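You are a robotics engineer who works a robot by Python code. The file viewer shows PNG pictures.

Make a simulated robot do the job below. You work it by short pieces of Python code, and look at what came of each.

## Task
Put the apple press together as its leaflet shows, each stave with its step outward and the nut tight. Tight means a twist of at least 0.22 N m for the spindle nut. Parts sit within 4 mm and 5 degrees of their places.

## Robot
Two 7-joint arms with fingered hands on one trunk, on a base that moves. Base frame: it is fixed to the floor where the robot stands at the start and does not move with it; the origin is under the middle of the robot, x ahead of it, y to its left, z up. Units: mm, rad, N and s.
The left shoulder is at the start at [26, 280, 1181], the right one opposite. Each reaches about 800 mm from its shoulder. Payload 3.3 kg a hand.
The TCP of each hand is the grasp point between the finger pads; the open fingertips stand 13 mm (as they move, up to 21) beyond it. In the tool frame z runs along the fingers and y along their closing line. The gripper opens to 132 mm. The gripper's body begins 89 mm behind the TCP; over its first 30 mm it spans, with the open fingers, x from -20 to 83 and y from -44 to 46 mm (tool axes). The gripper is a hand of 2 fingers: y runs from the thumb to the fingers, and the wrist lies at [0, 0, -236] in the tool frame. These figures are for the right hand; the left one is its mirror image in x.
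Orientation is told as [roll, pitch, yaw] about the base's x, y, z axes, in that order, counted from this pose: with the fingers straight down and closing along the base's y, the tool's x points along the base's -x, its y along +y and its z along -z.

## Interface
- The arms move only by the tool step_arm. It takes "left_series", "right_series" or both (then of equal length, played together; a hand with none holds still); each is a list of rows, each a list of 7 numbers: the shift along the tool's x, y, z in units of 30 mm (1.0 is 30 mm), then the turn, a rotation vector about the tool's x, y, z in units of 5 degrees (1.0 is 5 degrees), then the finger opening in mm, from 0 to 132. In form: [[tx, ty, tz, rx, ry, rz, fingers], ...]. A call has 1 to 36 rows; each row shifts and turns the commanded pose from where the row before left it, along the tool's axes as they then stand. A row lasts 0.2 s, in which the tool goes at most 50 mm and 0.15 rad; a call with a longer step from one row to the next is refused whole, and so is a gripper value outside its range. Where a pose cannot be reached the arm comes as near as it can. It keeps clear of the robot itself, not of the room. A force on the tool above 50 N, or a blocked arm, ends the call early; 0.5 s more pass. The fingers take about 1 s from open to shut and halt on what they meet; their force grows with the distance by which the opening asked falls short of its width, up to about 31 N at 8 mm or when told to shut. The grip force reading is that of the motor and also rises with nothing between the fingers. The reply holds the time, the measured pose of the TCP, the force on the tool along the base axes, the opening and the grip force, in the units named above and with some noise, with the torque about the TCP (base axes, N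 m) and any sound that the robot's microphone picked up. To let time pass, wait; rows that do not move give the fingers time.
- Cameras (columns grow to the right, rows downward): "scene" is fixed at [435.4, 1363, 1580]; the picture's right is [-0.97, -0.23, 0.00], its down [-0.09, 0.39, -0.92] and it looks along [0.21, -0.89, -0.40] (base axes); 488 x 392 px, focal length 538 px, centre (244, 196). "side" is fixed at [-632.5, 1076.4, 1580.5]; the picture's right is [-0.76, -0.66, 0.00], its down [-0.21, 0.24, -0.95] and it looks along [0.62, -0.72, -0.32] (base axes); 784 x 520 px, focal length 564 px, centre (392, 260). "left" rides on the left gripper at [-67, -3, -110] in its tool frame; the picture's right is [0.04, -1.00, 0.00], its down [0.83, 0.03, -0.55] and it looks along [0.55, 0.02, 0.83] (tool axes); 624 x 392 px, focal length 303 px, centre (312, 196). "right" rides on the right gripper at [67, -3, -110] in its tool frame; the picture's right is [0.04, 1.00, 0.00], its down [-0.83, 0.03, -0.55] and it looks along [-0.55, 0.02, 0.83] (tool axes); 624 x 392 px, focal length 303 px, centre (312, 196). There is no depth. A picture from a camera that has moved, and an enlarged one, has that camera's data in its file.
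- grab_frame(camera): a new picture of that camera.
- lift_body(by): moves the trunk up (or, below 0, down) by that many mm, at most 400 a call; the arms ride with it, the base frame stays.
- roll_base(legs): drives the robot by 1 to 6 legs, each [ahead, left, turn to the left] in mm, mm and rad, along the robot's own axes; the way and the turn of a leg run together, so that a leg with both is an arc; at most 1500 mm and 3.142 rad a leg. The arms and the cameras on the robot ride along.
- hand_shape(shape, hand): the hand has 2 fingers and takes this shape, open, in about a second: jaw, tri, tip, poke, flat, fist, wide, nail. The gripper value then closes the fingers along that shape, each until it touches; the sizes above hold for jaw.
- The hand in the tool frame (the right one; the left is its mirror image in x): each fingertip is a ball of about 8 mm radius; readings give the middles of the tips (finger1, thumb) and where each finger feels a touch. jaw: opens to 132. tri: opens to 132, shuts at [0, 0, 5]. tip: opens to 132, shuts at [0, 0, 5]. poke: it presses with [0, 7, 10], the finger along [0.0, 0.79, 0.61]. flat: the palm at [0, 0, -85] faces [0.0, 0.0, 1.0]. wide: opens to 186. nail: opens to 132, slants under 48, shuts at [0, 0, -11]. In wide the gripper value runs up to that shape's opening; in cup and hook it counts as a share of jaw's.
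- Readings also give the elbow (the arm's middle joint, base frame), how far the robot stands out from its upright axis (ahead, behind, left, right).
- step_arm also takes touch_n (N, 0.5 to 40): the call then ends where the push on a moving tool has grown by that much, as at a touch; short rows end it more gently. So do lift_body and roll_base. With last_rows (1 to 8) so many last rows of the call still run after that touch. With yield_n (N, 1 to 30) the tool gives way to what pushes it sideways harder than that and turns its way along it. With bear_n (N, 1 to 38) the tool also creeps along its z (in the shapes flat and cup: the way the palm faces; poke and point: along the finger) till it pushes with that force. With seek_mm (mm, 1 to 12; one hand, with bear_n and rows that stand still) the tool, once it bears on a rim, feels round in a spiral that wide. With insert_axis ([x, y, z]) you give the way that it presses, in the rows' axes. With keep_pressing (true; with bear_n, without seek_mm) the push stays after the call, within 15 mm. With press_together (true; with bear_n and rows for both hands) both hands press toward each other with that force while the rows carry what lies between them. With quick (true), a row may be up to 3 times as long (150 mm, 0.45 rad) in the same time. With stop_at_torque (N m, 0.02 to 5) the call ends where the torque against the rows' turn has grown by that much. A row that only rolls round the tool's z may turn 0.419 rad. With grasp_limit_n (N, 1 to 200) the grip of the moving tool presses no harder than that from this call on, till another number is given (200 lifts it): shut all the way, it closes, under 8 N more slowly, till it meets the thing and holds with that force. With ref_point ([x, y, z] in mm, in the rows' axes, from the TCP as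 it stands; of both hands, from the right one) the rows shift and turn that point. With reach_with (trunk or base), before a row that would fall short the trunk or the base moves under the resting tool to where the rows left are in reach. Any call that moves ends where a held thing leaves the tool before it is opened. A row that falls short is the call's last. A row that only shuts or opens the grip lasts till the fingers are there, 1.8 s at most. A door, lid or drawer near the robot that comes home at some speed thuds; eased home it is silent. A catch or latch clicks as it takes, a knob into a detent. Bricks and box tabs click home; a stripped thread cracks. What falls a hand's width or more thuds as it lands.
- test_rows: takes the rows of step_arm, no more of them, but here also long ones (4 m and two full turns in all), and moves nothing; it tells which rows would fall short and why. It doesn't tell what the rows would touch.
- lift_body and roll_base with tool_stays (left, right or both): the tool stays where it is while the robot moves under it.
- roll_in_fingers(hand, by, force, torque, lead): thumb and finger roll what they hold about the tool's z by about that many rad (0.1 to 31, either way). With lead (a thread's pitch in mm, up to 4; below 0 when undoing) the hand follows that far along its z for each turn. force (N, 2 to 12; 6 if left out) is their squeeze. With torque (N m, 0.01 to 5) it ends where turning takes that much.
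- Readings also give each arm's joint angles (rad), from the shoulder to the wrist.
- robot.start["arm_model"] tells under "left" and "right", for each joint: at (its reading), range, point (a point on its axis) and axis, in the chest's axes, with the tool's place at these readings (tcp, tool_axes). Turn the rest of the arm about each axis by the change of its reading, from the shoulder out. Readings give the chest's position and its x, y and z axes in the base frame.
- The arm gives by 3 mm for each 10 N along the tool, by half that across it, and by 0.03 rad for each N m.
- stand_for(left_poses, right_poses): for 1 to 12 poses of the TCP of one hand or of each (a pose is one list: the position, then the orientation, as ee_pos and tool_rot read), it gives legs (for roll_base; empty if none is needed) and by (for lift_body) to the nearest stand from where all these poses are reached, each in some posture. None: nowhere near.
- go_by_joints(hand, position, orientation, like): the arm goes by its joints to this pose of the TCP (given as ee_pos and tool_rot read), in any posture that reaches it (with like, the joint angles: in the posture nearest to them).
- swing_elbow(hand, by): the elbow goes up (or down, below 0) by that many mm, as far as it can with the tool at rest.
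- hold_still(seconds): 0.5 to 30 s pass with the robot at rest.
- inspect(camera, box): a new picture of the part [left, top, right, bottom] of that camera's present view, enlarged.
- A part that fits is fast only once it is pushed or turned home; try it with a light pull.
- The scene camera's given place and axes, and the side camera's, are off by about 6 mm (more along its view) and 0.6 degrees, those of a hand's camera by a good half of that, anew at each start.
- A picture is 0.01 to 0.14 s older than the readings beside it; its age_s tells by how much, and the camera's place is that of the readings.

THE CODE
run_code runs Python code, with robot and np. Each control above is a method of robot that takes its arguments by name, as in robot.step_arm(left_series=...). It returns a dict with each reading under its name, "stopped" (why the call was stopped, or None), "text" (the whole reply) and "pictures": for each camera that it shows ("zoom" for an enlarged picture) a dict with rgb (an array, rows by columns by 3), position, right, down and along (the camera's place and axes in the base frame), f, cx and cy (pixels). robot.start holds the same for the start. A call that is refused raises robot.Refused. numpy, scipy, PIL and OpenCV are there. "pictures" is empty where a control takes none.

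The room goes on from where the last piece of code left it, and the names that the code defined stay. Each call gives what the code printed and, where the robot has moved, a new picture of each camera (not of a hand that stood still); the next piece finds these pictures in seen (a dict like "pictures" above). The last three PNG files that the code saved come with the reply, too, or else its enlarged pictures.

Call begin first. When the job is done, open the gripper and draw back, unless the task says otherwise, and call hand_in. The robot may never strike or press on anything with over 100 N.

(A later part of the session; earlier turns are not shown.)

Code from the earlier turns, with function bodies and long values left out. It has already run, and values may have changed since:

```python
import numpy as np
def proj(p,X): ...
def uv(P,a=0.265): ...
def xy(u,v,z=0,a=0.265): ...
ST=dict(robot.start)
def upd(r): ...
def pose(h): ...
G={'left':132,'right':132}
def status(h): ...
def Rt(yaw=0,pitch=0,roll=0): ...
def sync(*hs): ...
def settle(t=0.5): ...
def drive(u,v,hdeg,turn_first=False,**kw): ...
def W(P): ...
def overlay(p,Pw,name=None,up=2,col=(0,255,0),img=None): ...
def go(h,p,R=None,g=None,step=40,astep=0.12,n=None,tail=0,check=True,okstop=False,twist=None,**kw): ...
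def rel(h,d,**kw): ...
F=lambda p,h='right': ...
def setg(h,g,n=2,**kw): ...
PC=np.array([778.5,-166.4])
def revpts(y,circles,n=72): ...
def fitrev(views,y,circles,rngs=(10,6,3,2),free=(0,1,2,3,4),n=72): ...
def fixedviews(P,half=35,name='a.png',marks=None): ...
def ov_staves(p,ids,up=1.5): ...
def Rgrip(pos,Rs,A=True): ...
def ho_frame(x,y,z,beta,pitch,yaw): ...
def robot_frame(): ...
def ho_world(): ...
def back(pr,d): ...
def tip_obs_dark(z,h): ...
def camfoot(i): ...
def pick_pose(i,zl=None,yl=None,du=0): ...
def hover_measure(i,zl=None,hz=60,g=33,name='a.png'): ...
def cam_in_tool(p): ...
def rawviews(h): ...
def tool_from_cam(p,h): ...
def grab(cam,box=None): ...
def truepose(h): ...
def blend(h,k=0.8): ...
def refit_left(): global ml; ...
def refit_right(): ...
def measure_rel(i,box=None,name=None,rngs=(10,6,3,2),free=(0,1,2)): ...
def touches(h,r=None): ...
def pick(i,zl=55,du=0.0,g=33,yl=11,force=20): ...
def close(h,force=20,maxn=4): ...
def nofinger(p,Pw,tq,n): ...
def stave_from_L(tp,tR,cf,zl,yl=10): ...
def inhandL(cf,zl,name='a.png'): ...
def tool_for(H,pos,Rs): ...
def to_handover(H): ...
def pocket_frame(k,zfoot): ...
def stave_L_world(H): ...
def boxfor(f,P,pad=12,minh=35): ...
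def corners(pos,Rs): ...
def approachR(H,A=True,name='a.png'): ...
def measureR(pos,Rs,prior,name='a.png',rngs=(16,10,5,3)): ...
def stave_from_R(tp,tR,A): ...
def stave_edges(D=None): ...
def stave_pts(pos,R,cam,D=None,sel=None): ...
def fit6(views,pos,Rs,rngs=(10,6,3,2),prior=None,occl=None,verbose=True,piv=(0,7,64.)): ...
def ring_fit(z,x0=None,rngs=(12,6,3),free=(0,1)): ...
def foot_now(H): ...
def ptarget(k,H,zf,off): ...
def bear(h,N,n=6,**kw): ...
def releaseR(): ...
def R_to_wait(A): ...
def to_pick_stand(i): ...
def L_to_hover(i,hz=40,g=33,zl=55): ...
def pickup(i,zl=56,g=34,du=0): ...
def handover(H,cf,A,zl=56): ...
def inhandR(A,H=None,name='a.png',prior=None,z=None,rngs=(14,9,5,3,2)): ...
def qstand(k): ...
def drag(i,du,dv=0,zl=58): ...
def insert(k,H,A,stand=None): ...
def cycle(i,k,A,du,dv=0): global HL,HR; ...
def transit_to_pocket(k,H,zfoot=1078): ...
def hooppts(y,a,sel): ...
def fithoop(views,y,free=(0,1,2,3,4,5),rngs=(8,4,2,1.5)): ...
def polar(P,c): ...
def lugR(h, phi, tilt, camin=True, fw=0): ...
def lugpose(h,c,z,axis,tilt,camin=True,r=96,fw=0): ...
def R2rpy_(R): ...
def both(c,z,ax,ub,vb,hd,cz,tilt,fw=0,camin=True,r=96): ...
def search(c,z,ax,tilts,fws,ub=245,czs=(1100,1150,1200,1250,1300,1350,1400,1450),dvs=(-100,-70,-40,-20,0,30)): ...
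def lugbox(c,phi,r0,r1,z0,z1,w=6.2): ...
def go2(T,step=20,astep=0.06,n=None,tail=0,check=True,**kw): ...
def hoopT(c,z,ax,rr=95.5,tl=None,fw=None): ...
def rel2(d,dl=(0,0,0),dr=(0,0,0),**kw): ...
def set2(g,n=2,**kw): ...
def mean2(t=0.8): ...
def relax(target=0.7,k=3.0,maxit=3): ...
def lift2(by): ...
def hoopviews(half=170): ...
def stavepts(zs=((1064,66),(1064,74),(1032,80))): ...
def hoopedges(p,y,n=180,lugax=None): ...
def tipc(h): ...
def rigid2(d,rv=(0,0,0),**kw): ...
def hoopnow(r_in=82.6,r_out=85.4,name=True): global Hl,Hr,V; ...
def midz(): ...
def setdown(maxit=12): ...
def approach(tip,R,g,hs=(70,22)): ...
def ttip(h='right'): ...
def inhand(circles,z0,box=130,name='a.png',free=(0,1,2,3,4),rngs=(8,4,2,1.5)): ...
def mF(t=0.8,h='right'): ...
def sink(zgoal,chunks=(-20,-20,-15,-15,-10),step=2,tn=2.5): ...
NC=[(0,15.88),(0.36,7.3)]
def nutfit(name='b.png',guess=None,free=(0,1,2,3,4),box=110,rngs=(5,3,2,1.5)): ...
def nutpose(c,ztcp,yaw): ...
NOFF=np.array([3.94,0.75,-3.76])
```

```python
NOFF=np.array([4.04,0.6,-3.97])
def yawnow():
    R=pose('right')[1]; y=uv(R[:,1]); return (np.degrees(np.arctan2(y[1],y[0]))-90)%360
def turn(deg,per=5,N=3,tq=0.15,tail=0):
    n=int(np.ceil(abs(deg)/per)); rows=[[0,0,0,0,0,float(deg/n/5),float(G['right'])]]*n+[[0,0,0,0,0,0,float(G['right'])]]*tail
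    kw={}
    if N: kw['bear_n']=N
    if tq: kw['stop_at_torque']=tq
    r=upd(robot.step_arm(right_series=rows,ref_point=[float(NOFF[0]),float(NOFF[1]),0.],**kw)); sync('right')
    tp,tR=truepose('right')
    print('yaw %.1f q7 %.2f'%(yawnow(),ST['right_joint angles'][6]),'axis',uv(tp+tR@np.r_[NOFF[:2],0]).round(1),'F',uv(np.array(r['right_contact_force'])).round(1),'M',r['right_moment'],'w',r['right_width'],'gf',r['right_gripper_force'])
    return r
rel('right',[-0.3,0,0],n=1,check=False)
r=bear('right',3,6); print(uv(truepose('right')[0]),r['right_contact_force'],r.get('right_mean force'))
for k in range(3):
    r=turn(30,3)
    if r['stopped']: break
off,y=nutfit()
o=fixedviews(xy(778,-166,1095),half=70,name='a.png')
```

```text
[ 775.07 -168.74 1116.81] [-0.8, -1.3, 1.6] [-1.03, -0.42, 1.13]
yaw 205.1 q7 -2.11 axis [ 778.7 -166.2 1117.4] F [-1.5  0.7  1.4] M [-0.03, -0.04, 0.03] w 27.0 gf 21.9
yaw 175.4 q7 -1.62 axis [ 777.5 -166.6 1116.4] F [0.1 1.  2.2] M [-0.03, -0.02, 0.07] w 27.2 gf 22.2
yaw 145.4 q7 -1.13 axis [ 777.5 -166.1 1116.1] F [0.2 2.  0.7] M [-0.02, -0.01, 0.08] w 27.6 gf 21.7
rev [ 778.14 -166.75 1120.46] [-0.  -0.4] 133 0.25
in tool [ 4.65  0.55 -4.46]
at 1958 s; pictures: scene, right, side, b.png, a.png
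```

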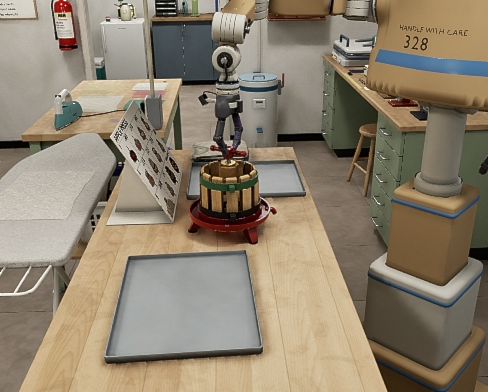

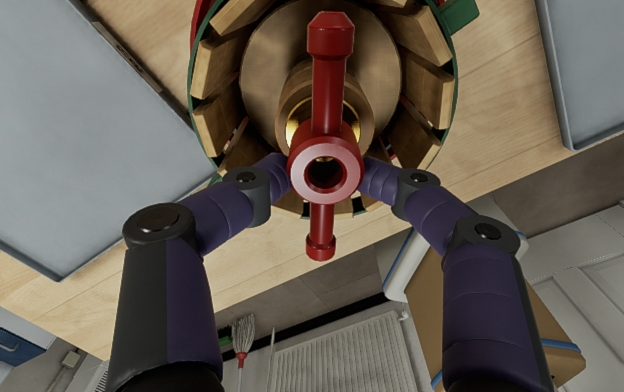

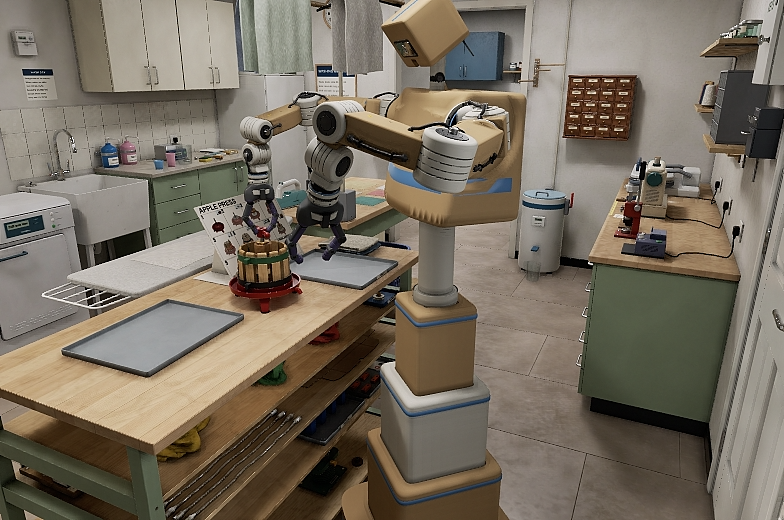

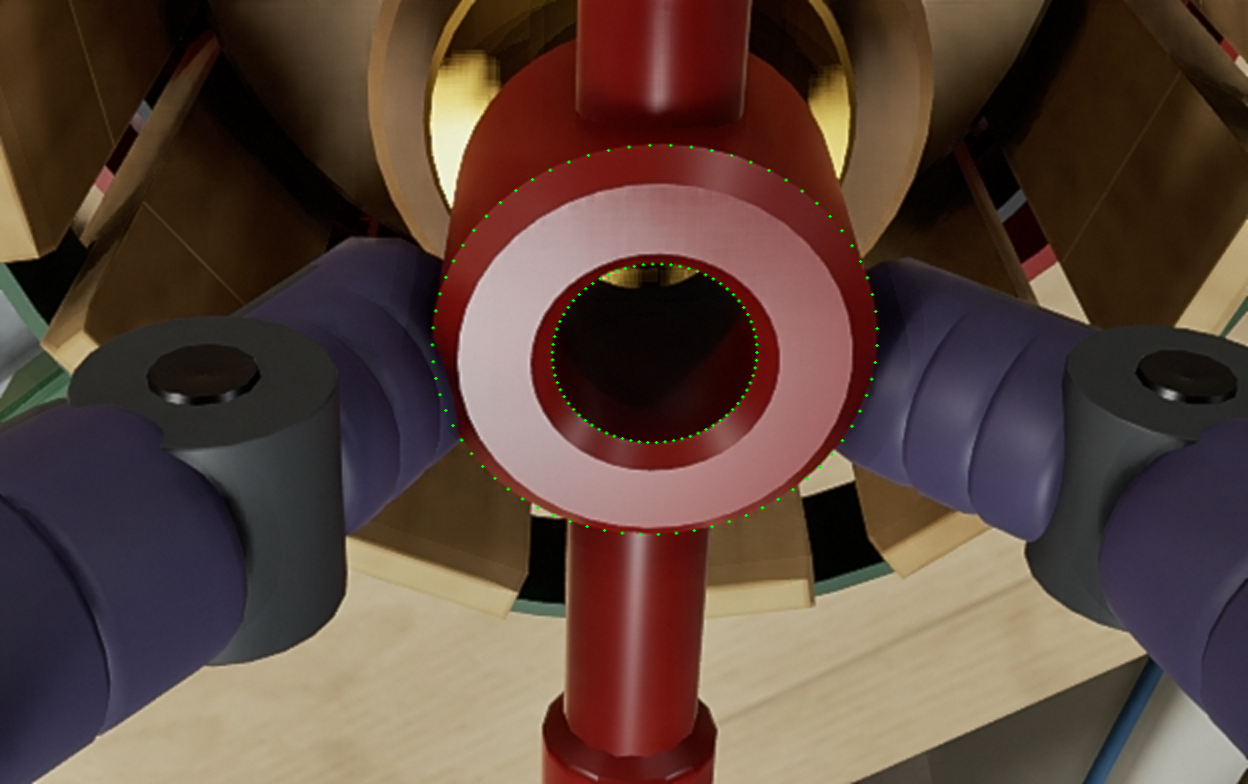

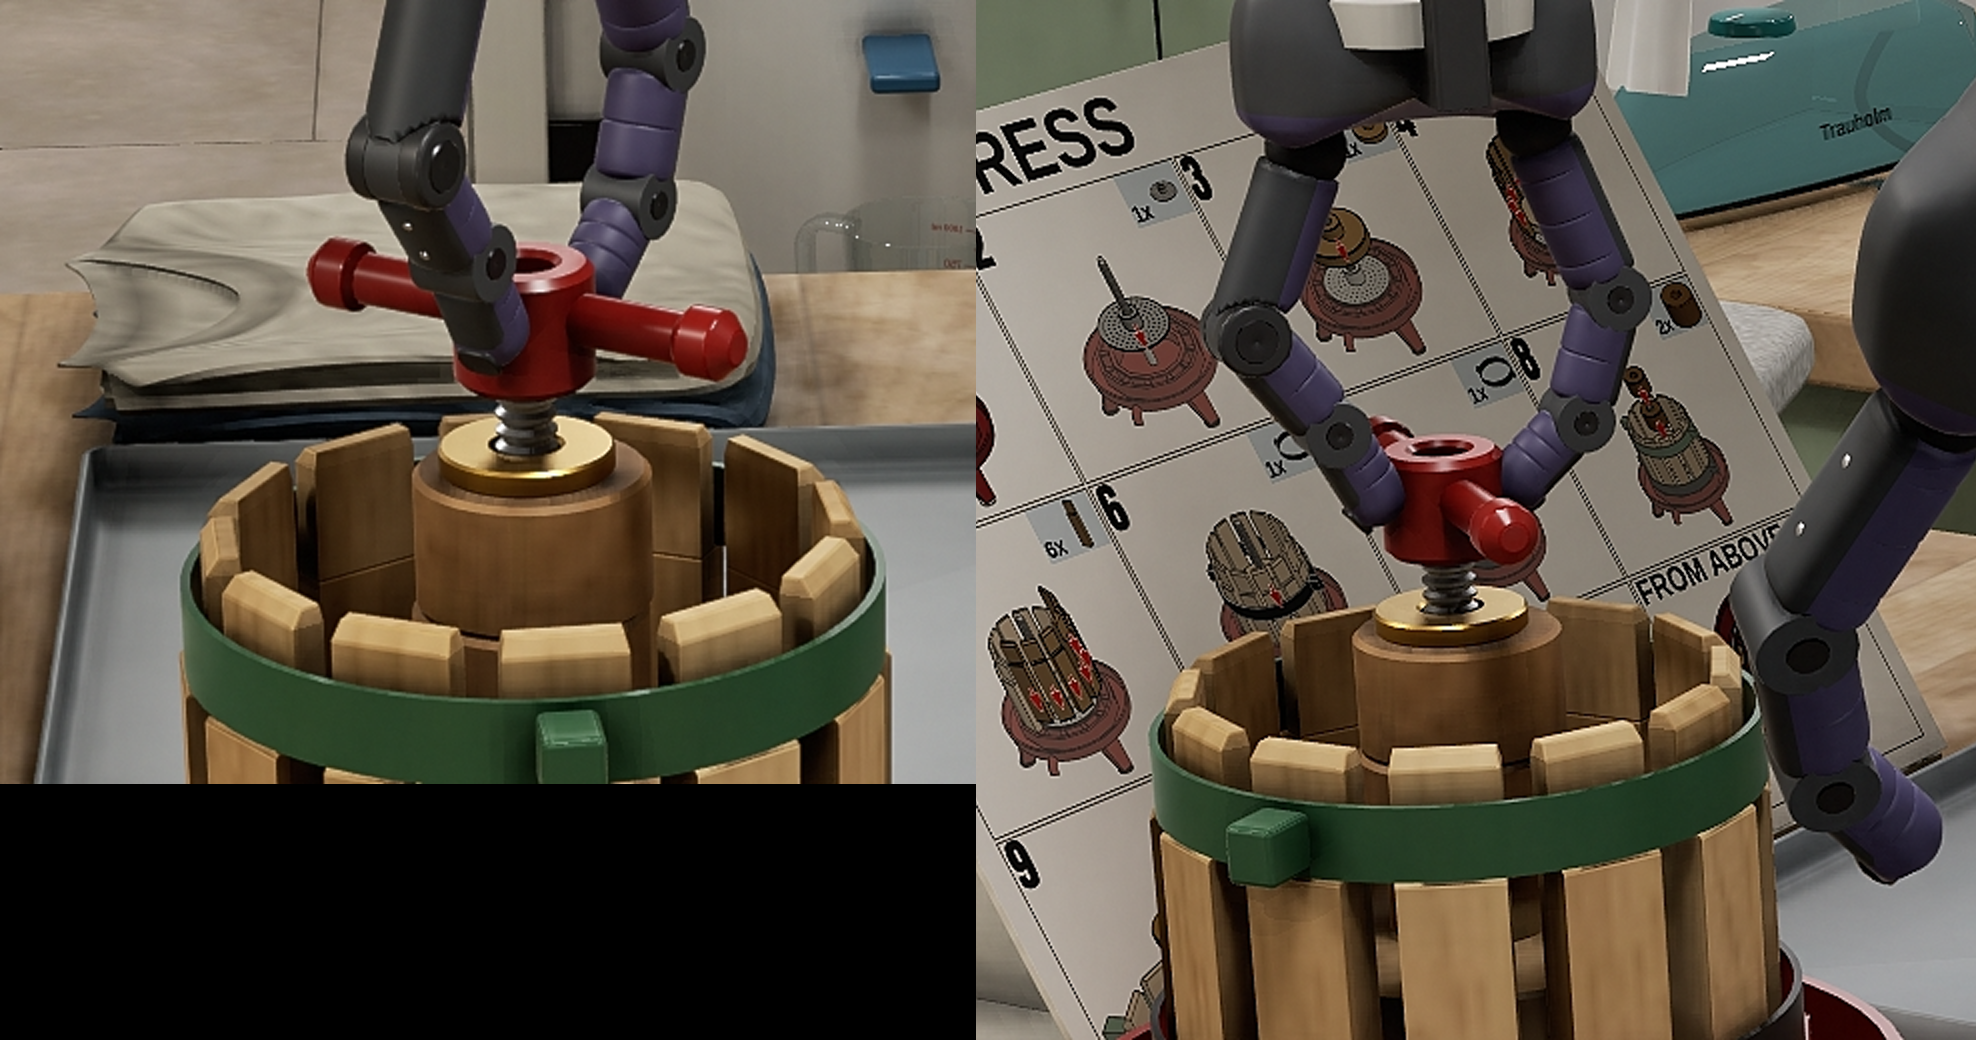

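```python
def ease(k=0.3):
    r=settle(0.6); f=uv(np.array(r['right_mean force'])); 
    if np.hypot(*f[:2])>0.7: rel('right',np.r_[np.clip(f[:2]*k,-1,1),0],n=1,check=False)
    return f
NOFF=np.array([4.6,0.55,-4.4])
for k in range(5):
    print(ease().round(2)); r=turn(43,4)
    if r['stopped']: break
off,y=nutfit()
o=fixedviews(xy(778,-166,1095),half=70,name='a.png')
```

```text
[-0.17  2.89  0.8 ]
yaw 102.0 q7 -0.43 axis [ 778.4 -165.6 1114.6] F [-0.4  0.6  0.6] M [-0.01, 0.03, 0.02] w 27.7 gf 22.1
[-0.48  0.37  1.57]
yaw 59.3 q7 0.27 axis [ 779.8 -166.4 1114.9] F [0.  0.1 1.7] M [-0.06, 0.05, 0.02] w 27.7 gf 21.9
[-0.45 -0.46  1.58]
yaw 16.3 q7 0.98 axis [ 778.7 -167.2 1114.1] F [ 2.4 -0.2  1.1] M [0.0, 0.03, 0.03] w 27.9 gf 22.0
[ 3.47 -0.6   1.74]
yaw 333.2 q7 1.73 axis [ 779.2 -167.3 1113.2] F [ 1.  -2.7  2. ] M [-0.01, 0.02, 0.04] w 26.9 gf 22.2
[ 1.61 -2.66  1.88]
yaw 289.9 q7 2.50 axis [ 779.4 -167.9 1112.6] F [-1.8 -4.7  1.7] M [-0.02, 0.02, 0.03] w 27.1 gf 21.5
rev [ 778.61 -166.8  1117.86] [11.29  5.16] 48 0.39
in tool [ 6.17  0.09 -5.4 ]
at 1976 s; pictures: scene, right, side, b.png, a.png
```

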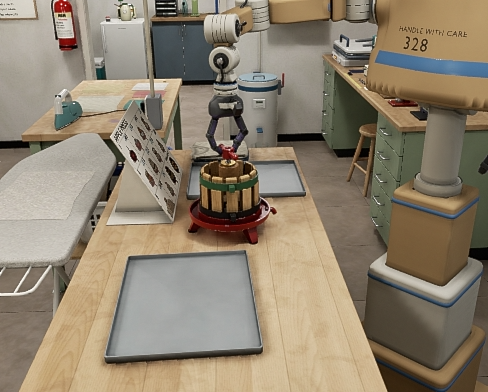

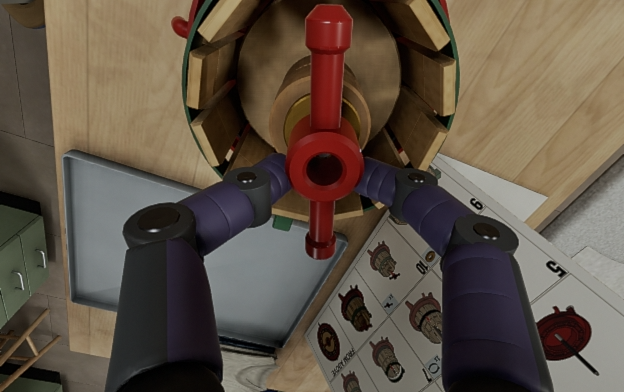

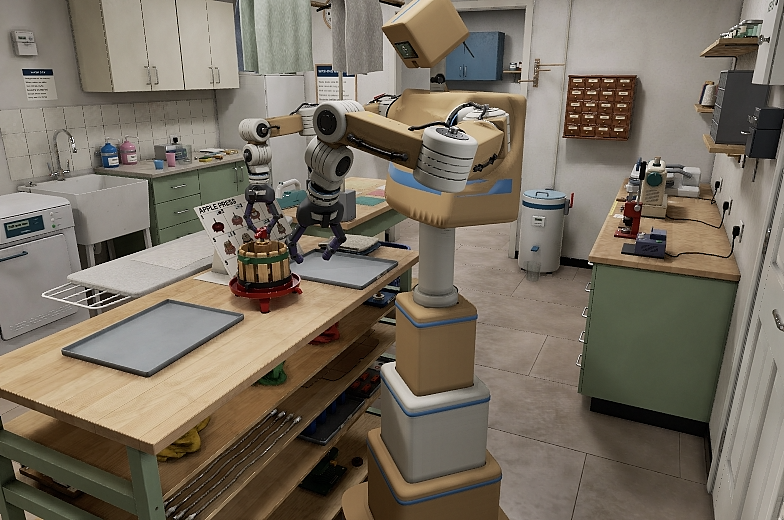

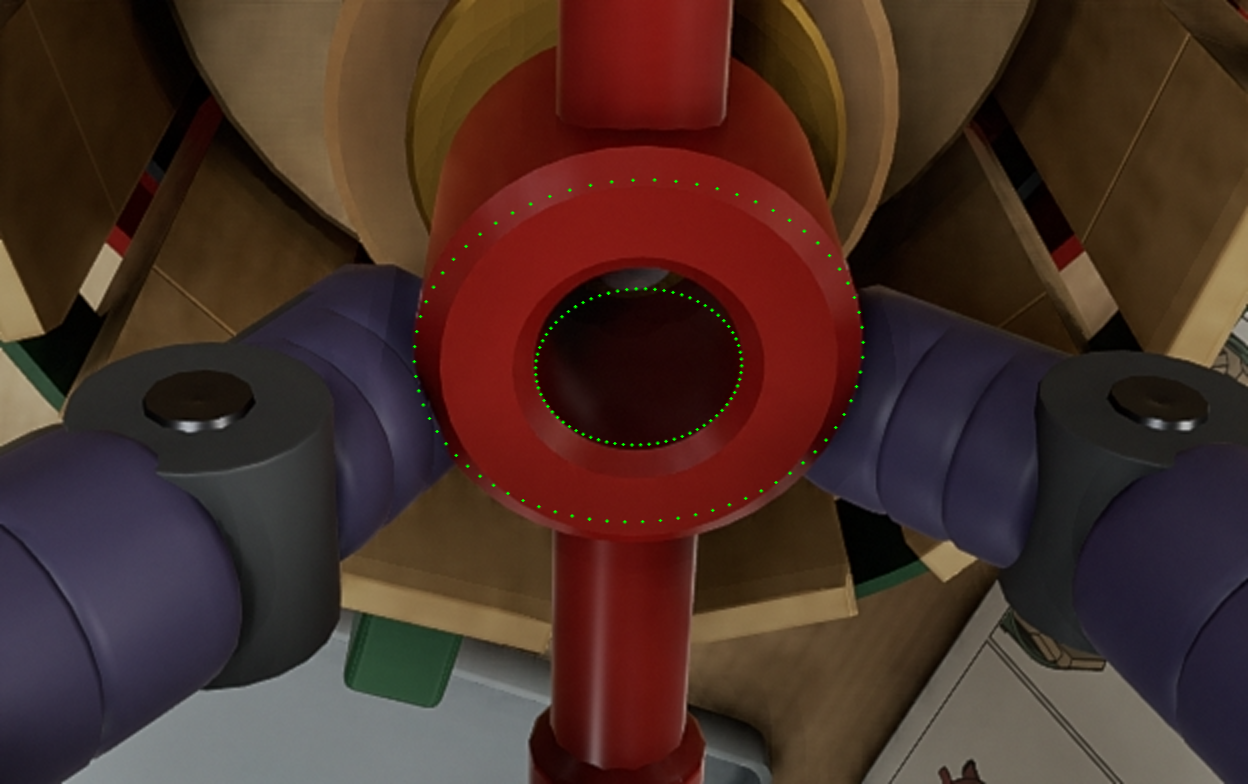

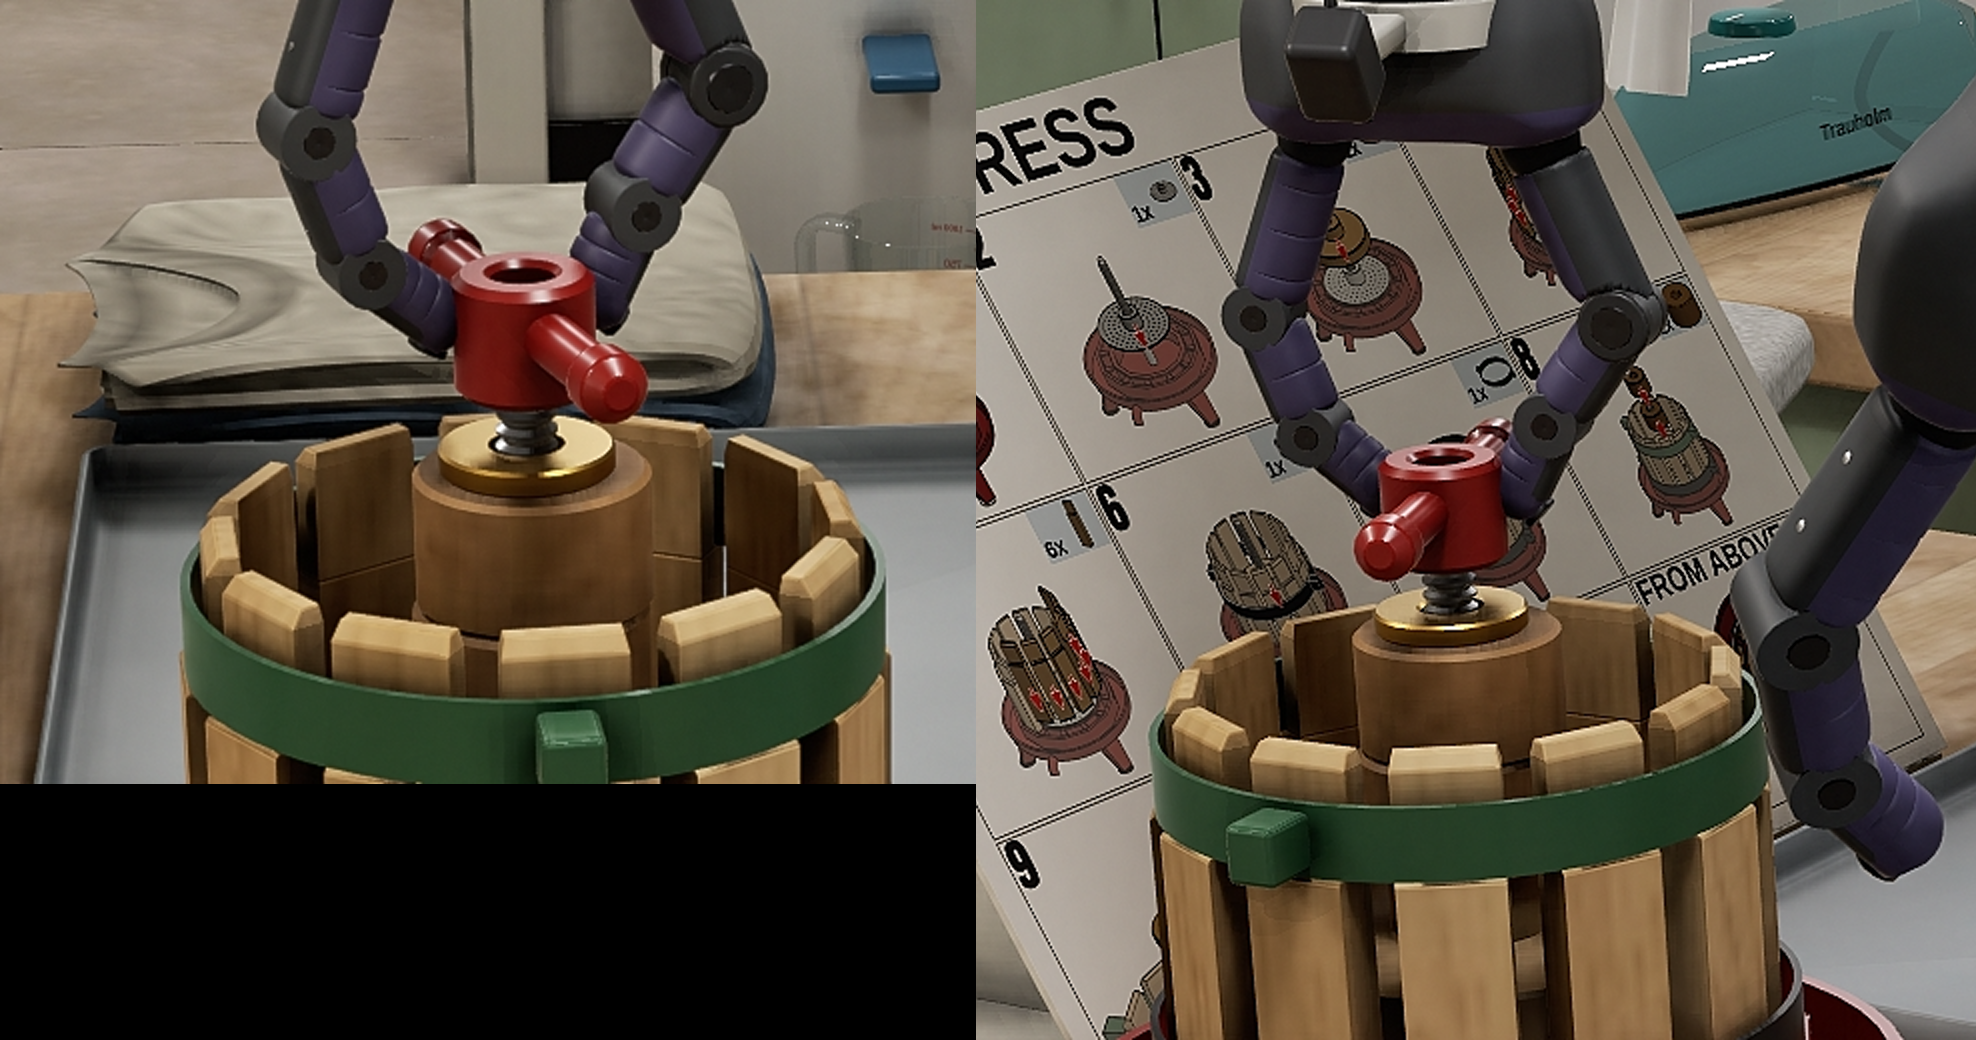

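```python
for i in range(3): print(ease().round(2))
for i in range(3):
    rel('right',[0,0,0.9],n=1,check=False); f=mF()
    if f[2]<-4.5: break
assert f[2]<-3.5
rel('right',[0,0,-1.2],n=1,check=False); mF()
setg('right',44,4); mF()
NOFF0=np.array([5.8,0.1,-5.0]); off,y=nutfit(guess=NOFF0,free=(0,1,2),rngs=(8,5,3,2)); print(yawnow())
```

```text
[-1.47 -4.57  1.99]
[-0.54 -3.6   0.24]
[-1.43 -1.57 -1.03]
F [ 1.92  1.05 -0.75] tip [ 780.2  -172.85 1107.59] w 27.2
F [ 1.55  0.48 -3.33] tip [ 780.16 -172.99 1107.93] w 26.6
F [ 1.28  0.69 -6.97] tip [ 780.1  -173.09 1109.05] w 26.6
F [ 1.21 -1.48 -2.71] tip [ 780.15 -172.92 1108.63] w 26.6
F [-0.18 -0.02 -0.05] tip [ 780.56 -172.29 1109.53] w 43.7
rev [ 779.13 -166.27 1118.75] [0. 0.] 139 0.23
in tool [ 6.4   0.67 -4.01]
289.86945021319815
at 1987 s; pictures: scene, right, side, b.png
```

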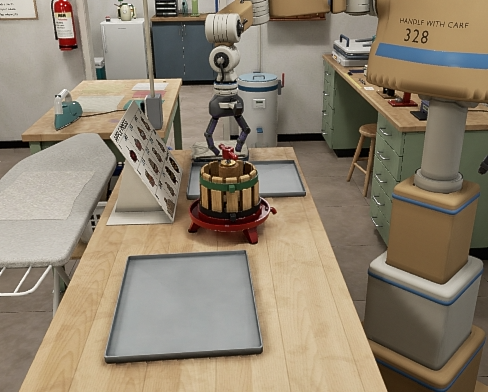

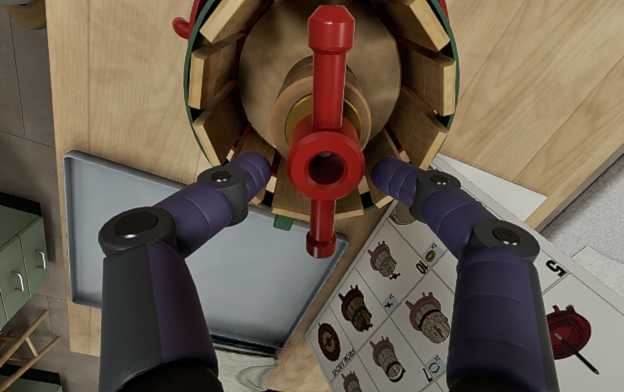

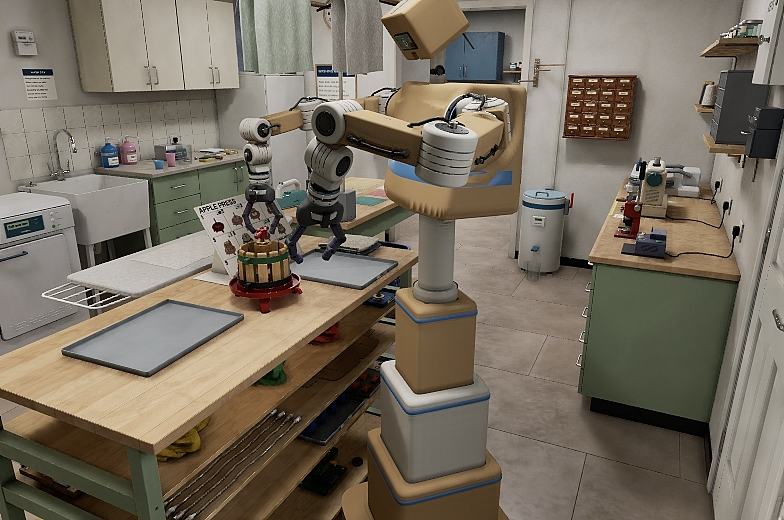

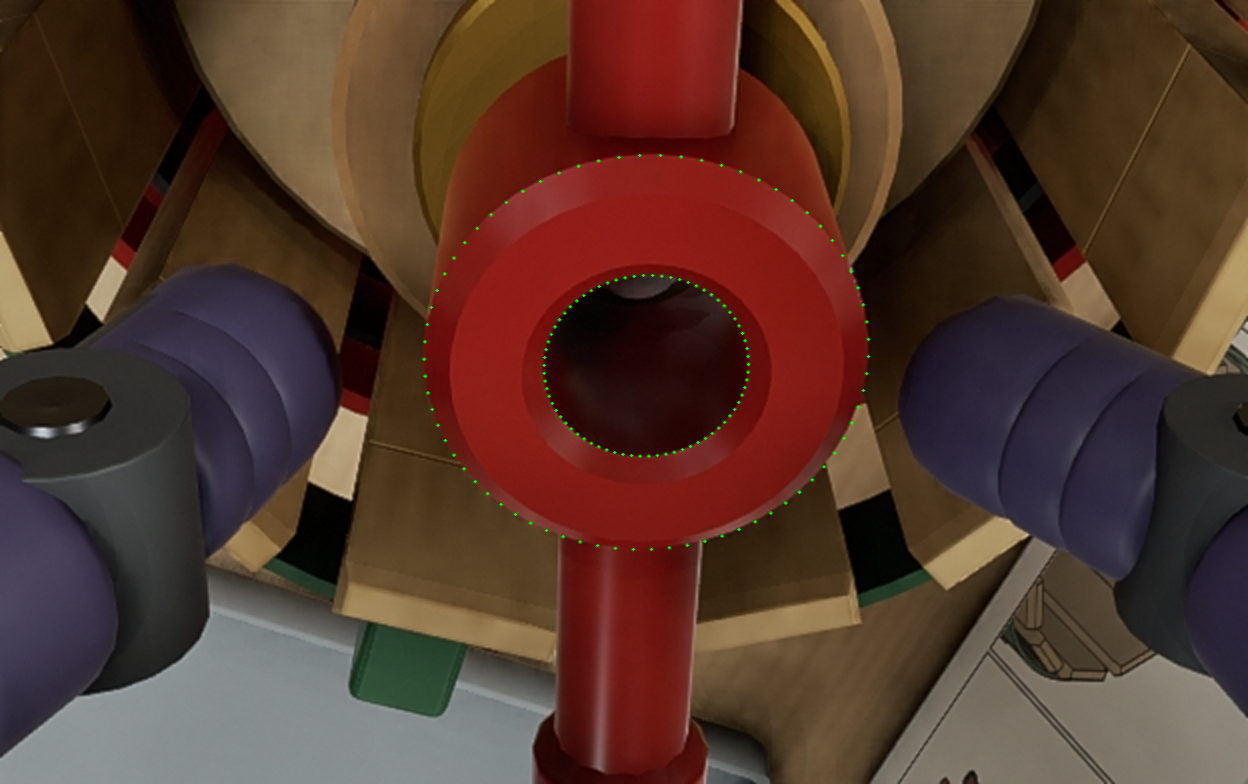

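```python
AX=np.array([778.5,-166.3])
def handle(zh):
    f=F(grab('right')); I=f['rgb'].astype(float); m=(I[...,0]>1.9*I[...,1])&(I[...,0]>1.9*I[...,2])&(I[...,0]>45)
    best=[]
    for H in np.arange(0,180,1.0):
        a=np.radians(H); e=np.array([np.cos(a),np.sin(a)]); n=np.array([-e[1],e[0]])
        P=np.array([np.r_[AX+e*r+n*t,zh] for r in list(range(-52,-20,2))+list(range(22,54,2)) for t in (-5,-4,-2,0,2,4,5)])
        q=proj(f,W(P)); ok=(q[:,0]>0)&(q[:,0]<623)&(q[:,1]>0)&(q[:,1]<391)
        best.append(m[q[ok,1].astype(int),q[ok,0].astype(int)].sum()/len(P))
    b=np.array(best); w=np.maximum(b-0.75*b.max(),0); a=np.radians(2*np.arange(180))
    H=np.degrees(np.arctan2((w*np.sin(a)).sum(),(w*np.cos(a)).sum()))/2%180
    return H,round(b.max(),2)
PSI=[-70.1]
def toyaw(psi,ztip,**kw):
    r=go('right',xy(AX[0],AX[1],ztip+5),Rt(np.radians(psi)),twist=np.radians(PSI[0]-psi),**kw); PSI[0]=psi
    if r['stopped']: PSI[0]=psi+((yawnow()-psi+180)%360-180 if abs((yawnow()-psi+180)%360-180)<5 else (yawnow()-psi)%360)
    return r
def nutz(zg):
    f=F(grab('right')); c=proj(f,xy(*AX,zg)); z=F(grab('right',[c[0]-70,c[1]-44,c[0]+70,c[1]+44]))
    y=fitrev([z],[AX[0],AX[1],zg,0,0],NC,rngs=(14,8,4,2),free=(0,1,2)); return y[:3]
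ZH=1112.0
print(handle(ZH))
rel('right',[0,0,24],step=8,check=False); settle(); blend('right')
toyaw(-70,ZH+22); toyaw(80,ZH+22,astep=0.14); toyaw(240,ZH+22,astep=0.14); settle(); print(blend('right')); status('right')
H,sc_=handle(ZH); print(H,sc_)
toyaw(240,ZH,step=5,touch_n=3); mF()
def stroke(psi0,psi1,psic,per=6,tq=0.14,chunk=80):
    # turn from psi0 to psi1; handle follows from psic on
    global ZH
    z0=ZH; psi=psi0
    while psi>psi1+0.01:
        nx=max(psi1,psi-chunk); z=z0-max(0,psic-nx)/360*4
        r=toyaw(nx,z,n=int(np.ceil((psi-nx)/per)),stop_at_torque=tq,okstop=True,check=False); psi=PSI[0]
        ZH=z0-max(0,psic-psi)/360*4
        print('psi %.1f q7 %.2f zh %.1f'%(psi,ST['right_joint angles'][6],ZH),'F',uv(np.array(r['right_contact_force'])).round(1),'Mz',r['right_moment'][2],touches('right',r))
        if r['stopped']: return False
    return True
print(stroke(240,-80,H+180-63.3))
toyaw(-70,ZH,n=2,check=False); settle(); print(handle(ZH),nutz(ZH+6),ZH+6)
```

```text
(np.float64(111.17606764968002), np.float64(0.91))
[-0.11 -0.05 -2.32]
right pos [ 793.4   43.1 1137.8] rot [-0.002, -0.004, -1.83] F [0.0, -0.9, 0.0] M [0.01, 0.01, 0.02] w 43.7 gf 0.1 q [ 1.87  0.77 -2.24  1.49 -1.13  0.25 -2.7 ]
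109.67422264808616 0.81
F [ 0.15 -0.04 -0.3 ] tip [ 777.47 -166.63 1111.71] w 43.7
psi 160.0 q7 -1.40 zh 1111.3 F [0.8 0.4 0.3] Mz -0.02 ['right_touch: [[-5.8, 27.1, 7.2], [7.3, -27.5, 6.6]]']
psi 80.0 q7 0.01 zh 1110.4 F [0.  0.1 0.8] Mz -0.01 ['right_touch: [[-7.0, 27.2, 7.8], [6.9, -26.4, 5.5]]']
psi 0.0 q7 1.41 zh 1109.5 F [ 1.5 -0.7  0.4] Mz 0.02 ['right_touch: [[-6.2, 26.8, 5.9], [6.9, -27.7, 6.1]]']
psi -80.0 q7 2.76 zh 1108.6 F [-0.   0.7  1.1] Mz 0.01 ['right_touch: [[-6.2, 26.1, 6.4], [7.2, -26.9, 5.2]]']
True
rev [ 779.21 -166.81 1115.16] [0. 0.] 139 0.28
(np.float64(164.37037326071825), np.float64(0.86)) [ 779.21 -166.81 1115.16] 1114.5958419705769
at 2015 s; pictures: scene, right, side, 2574_zoom.png
```

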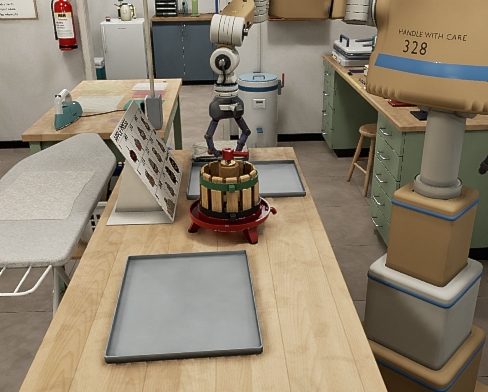

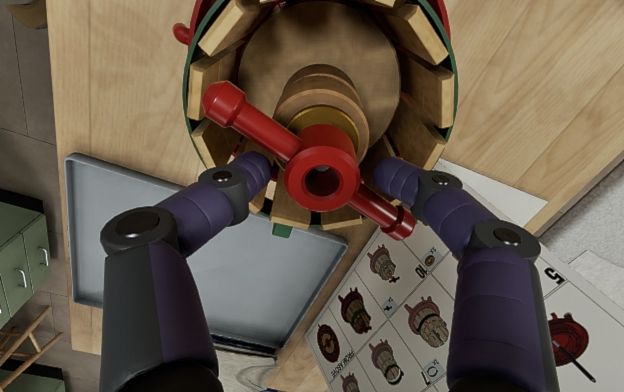

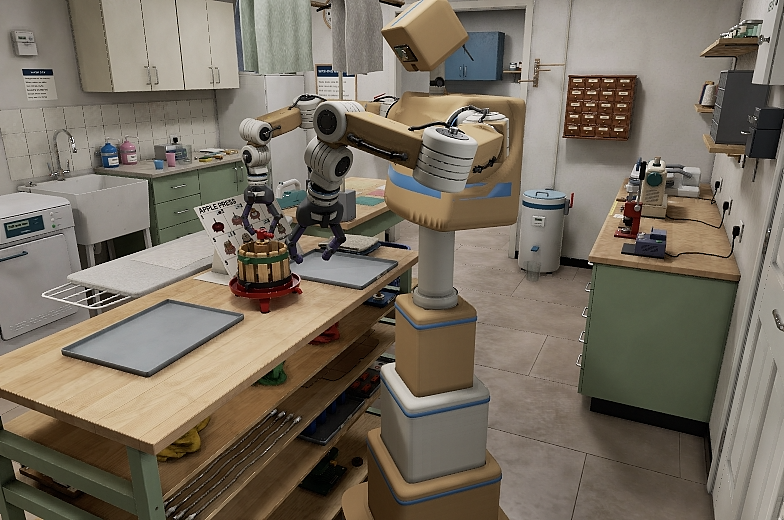

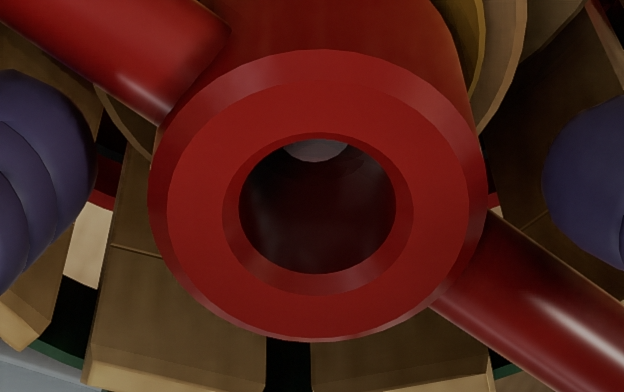

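```python
def rewind():
    toyaw(PSI[0],ZH+22,step=8,check=False); settle(0.5); H,s=handle(ZH); assert s>0.6,(H,s)
    psic=H-63.3
    while psic+180<228: psic+=180
    while psic>228: psic-=180
    toyaw(psic+16,ZH+22,astep=0.14); settle(0.5); blend('right',0.6)
    r=toyaw(psic+16,ZH,step=5,touch_n=3); assert not r['stopped']
    return psic
for k in range(4):
    psic=rewind(); ok=stroke(PSI[0],-80,psic,chunk=100)
    if not ok: break
    toyaw(-70,ZH,n=2,check=False); settle(); print(nutz(ZH+6),ZH+6)
o=fixedviews(xy(778,-166,1085),half=70,name='a.png')
```

```text
psi 15.9 q7 1.11 zh 1107.7 F [-0.9  0.2  0.2] Mz 0.02 ['right_touch: [[-6.6, 27.2, 6.5], [7.2, -27.4, 6.6]]']
psi -80.0 q7 2.77 zh 1106.6 F [-0.  -0.5  0.9] Mz 0.04 ['right_touch: [[-6.2, 26.6, 5.8], [7.9, -26.4, 5.9]]']
rev [ 779.14 -165.85 1111.72] [0. 0.] 140 0.28
[ 779.14 -165.85 1111.72] 1112.597284659978
psi 15.0 q7 1.13 zh 1105.7 F [-0.4  0.3 -0.5] Mz 0.03 ['right_touch: [[-6.0, 27.1, 7.1], [6.6, -27.2, 6.8]]']
psi -80.0 q7 2.77 zh 1104.6 F [ 0.4  0.5 -0.5] Mz 0.06 ['right_touch: [[-6.0, 27.2, 7.2], [7.0, -28.0, 6.5]]']
rev [ 778.9  -165.51 1110.26] [0. 0.] 140 0.25
[ 778.9  -165.51 1110.26] 1110.6078868926415
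psi 14.9 q7 1.14 zh 1103.7 F [-0.9  0.  -0.1] Mz 0.04 ['right_touch: [[-5.8, 27.3, 6.3], [7.2, -26.0, 5.5]]']
psi -80.0 q7 2.77 zh 1102.6 F [ 0.8 -0.1  0.7] Mz 0.02 ['right_touch: [[-5.9, 27.0, 5.2], [6.5, -26.6, 6.5]]']
rev [ 778.55 -164.23 1109.57] [0. 0.] 140 0.27
[ 778.55 -164.23 1109.57] 1108.6201347622823
psi 15.4 q7 1.14 zh 1101.7 F [-0.5  0.7  0.9] Mz -0.01 ['right_touch: [[-5.4, 27.0, 7.0], [6.9, -27.2, 7.2]]']
psi -80.0 q7 2.77 zh 1100.6 F [-0.9 -1.   1.3] Mz 0.02 ['right_touch: [-, [7.1, -26.5, 5.5]]']
rev [ 778.67 -165.98 1105.85] [0. 0.] 140 0.26
[ 778.67 -165.98 1105.85] 1106.626769725772
at 2084 s; pictures: scene, right, side, a.png
```

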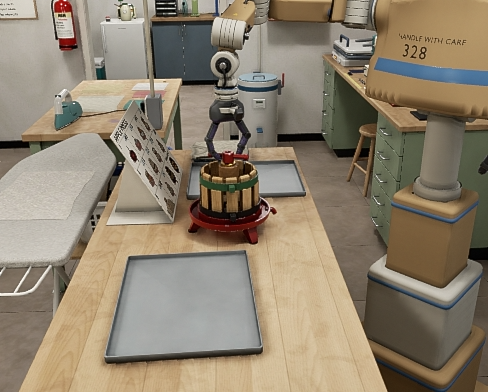

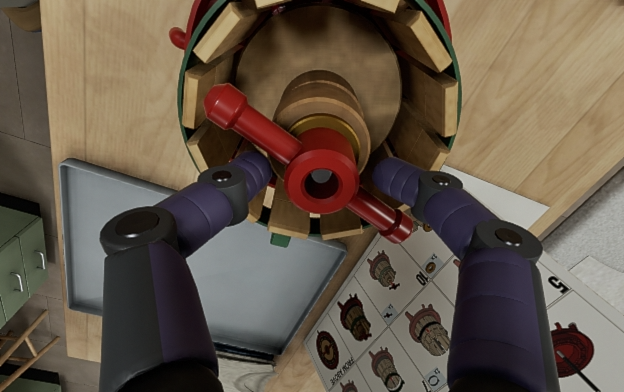

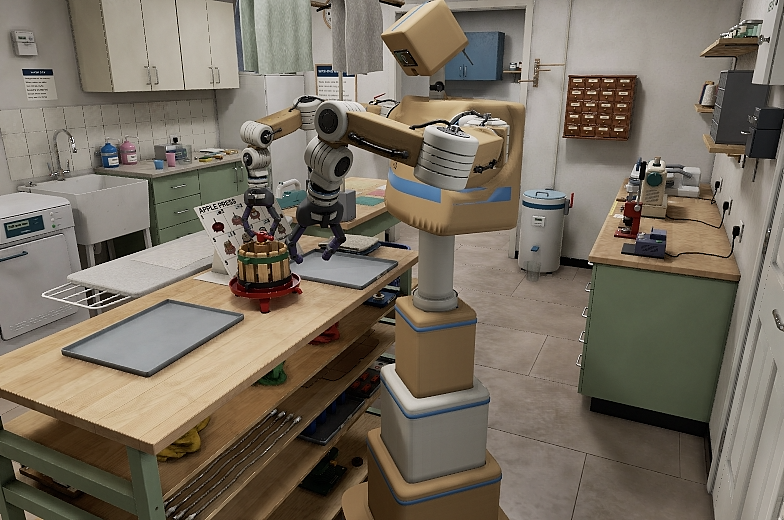

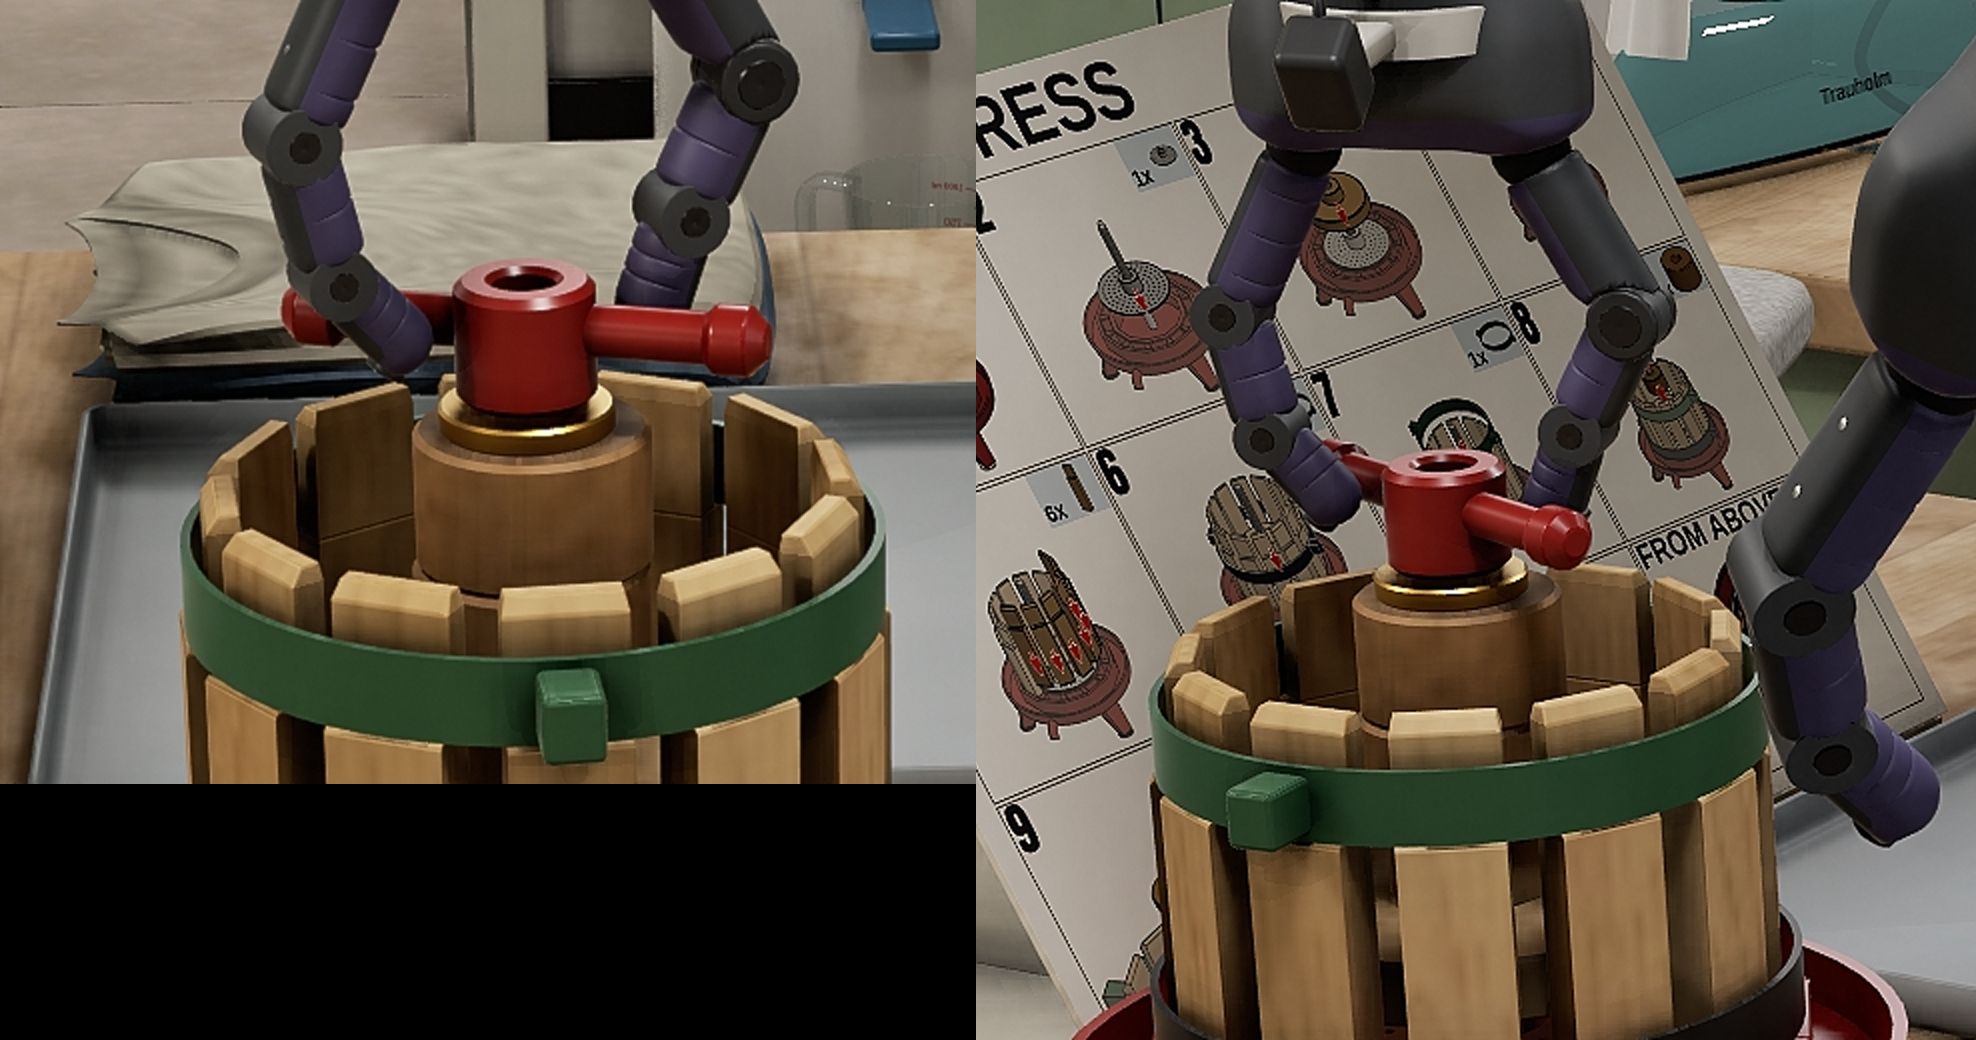

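```python
psic=rewind(); ok=stroke(PSI[0],-80,psic,per=3,tq=0.12,chunk=100); print(ok)
if ok:
    toyaw(-70,ZH,n=2,check=False); psic=rewind()
    ok=stroke(PSI[0],psic-60,psic,per=1.5,tq=0.11,chunk=50); print(ok)
o=fixedviews(xy(778,-166,1085),half=70,name='a.png')
```

```text
psi 15.0 q7 1.13 zh 1099.7 F [-0.6 -0.4  1.1] Mz 0.03 ['right_touch: [[-5.9, 26.8, 7.5], [6.2, -27.8, 8.2]]']
STOPPED: stopped in row 17 (right hand): the torque grew by the amount asked; the commanded pose is now the measured one
psi -32.9 q7 1.98 zh 1099.2 F [ 0.6 -0.6  1.8] Mz 0.08 ['right_touch: [[-5.9, 27.9, 8.2], [6.2, -28.4, 7.7]]']
False
at 2104 s; pictures: scene, right, side, a.png
```

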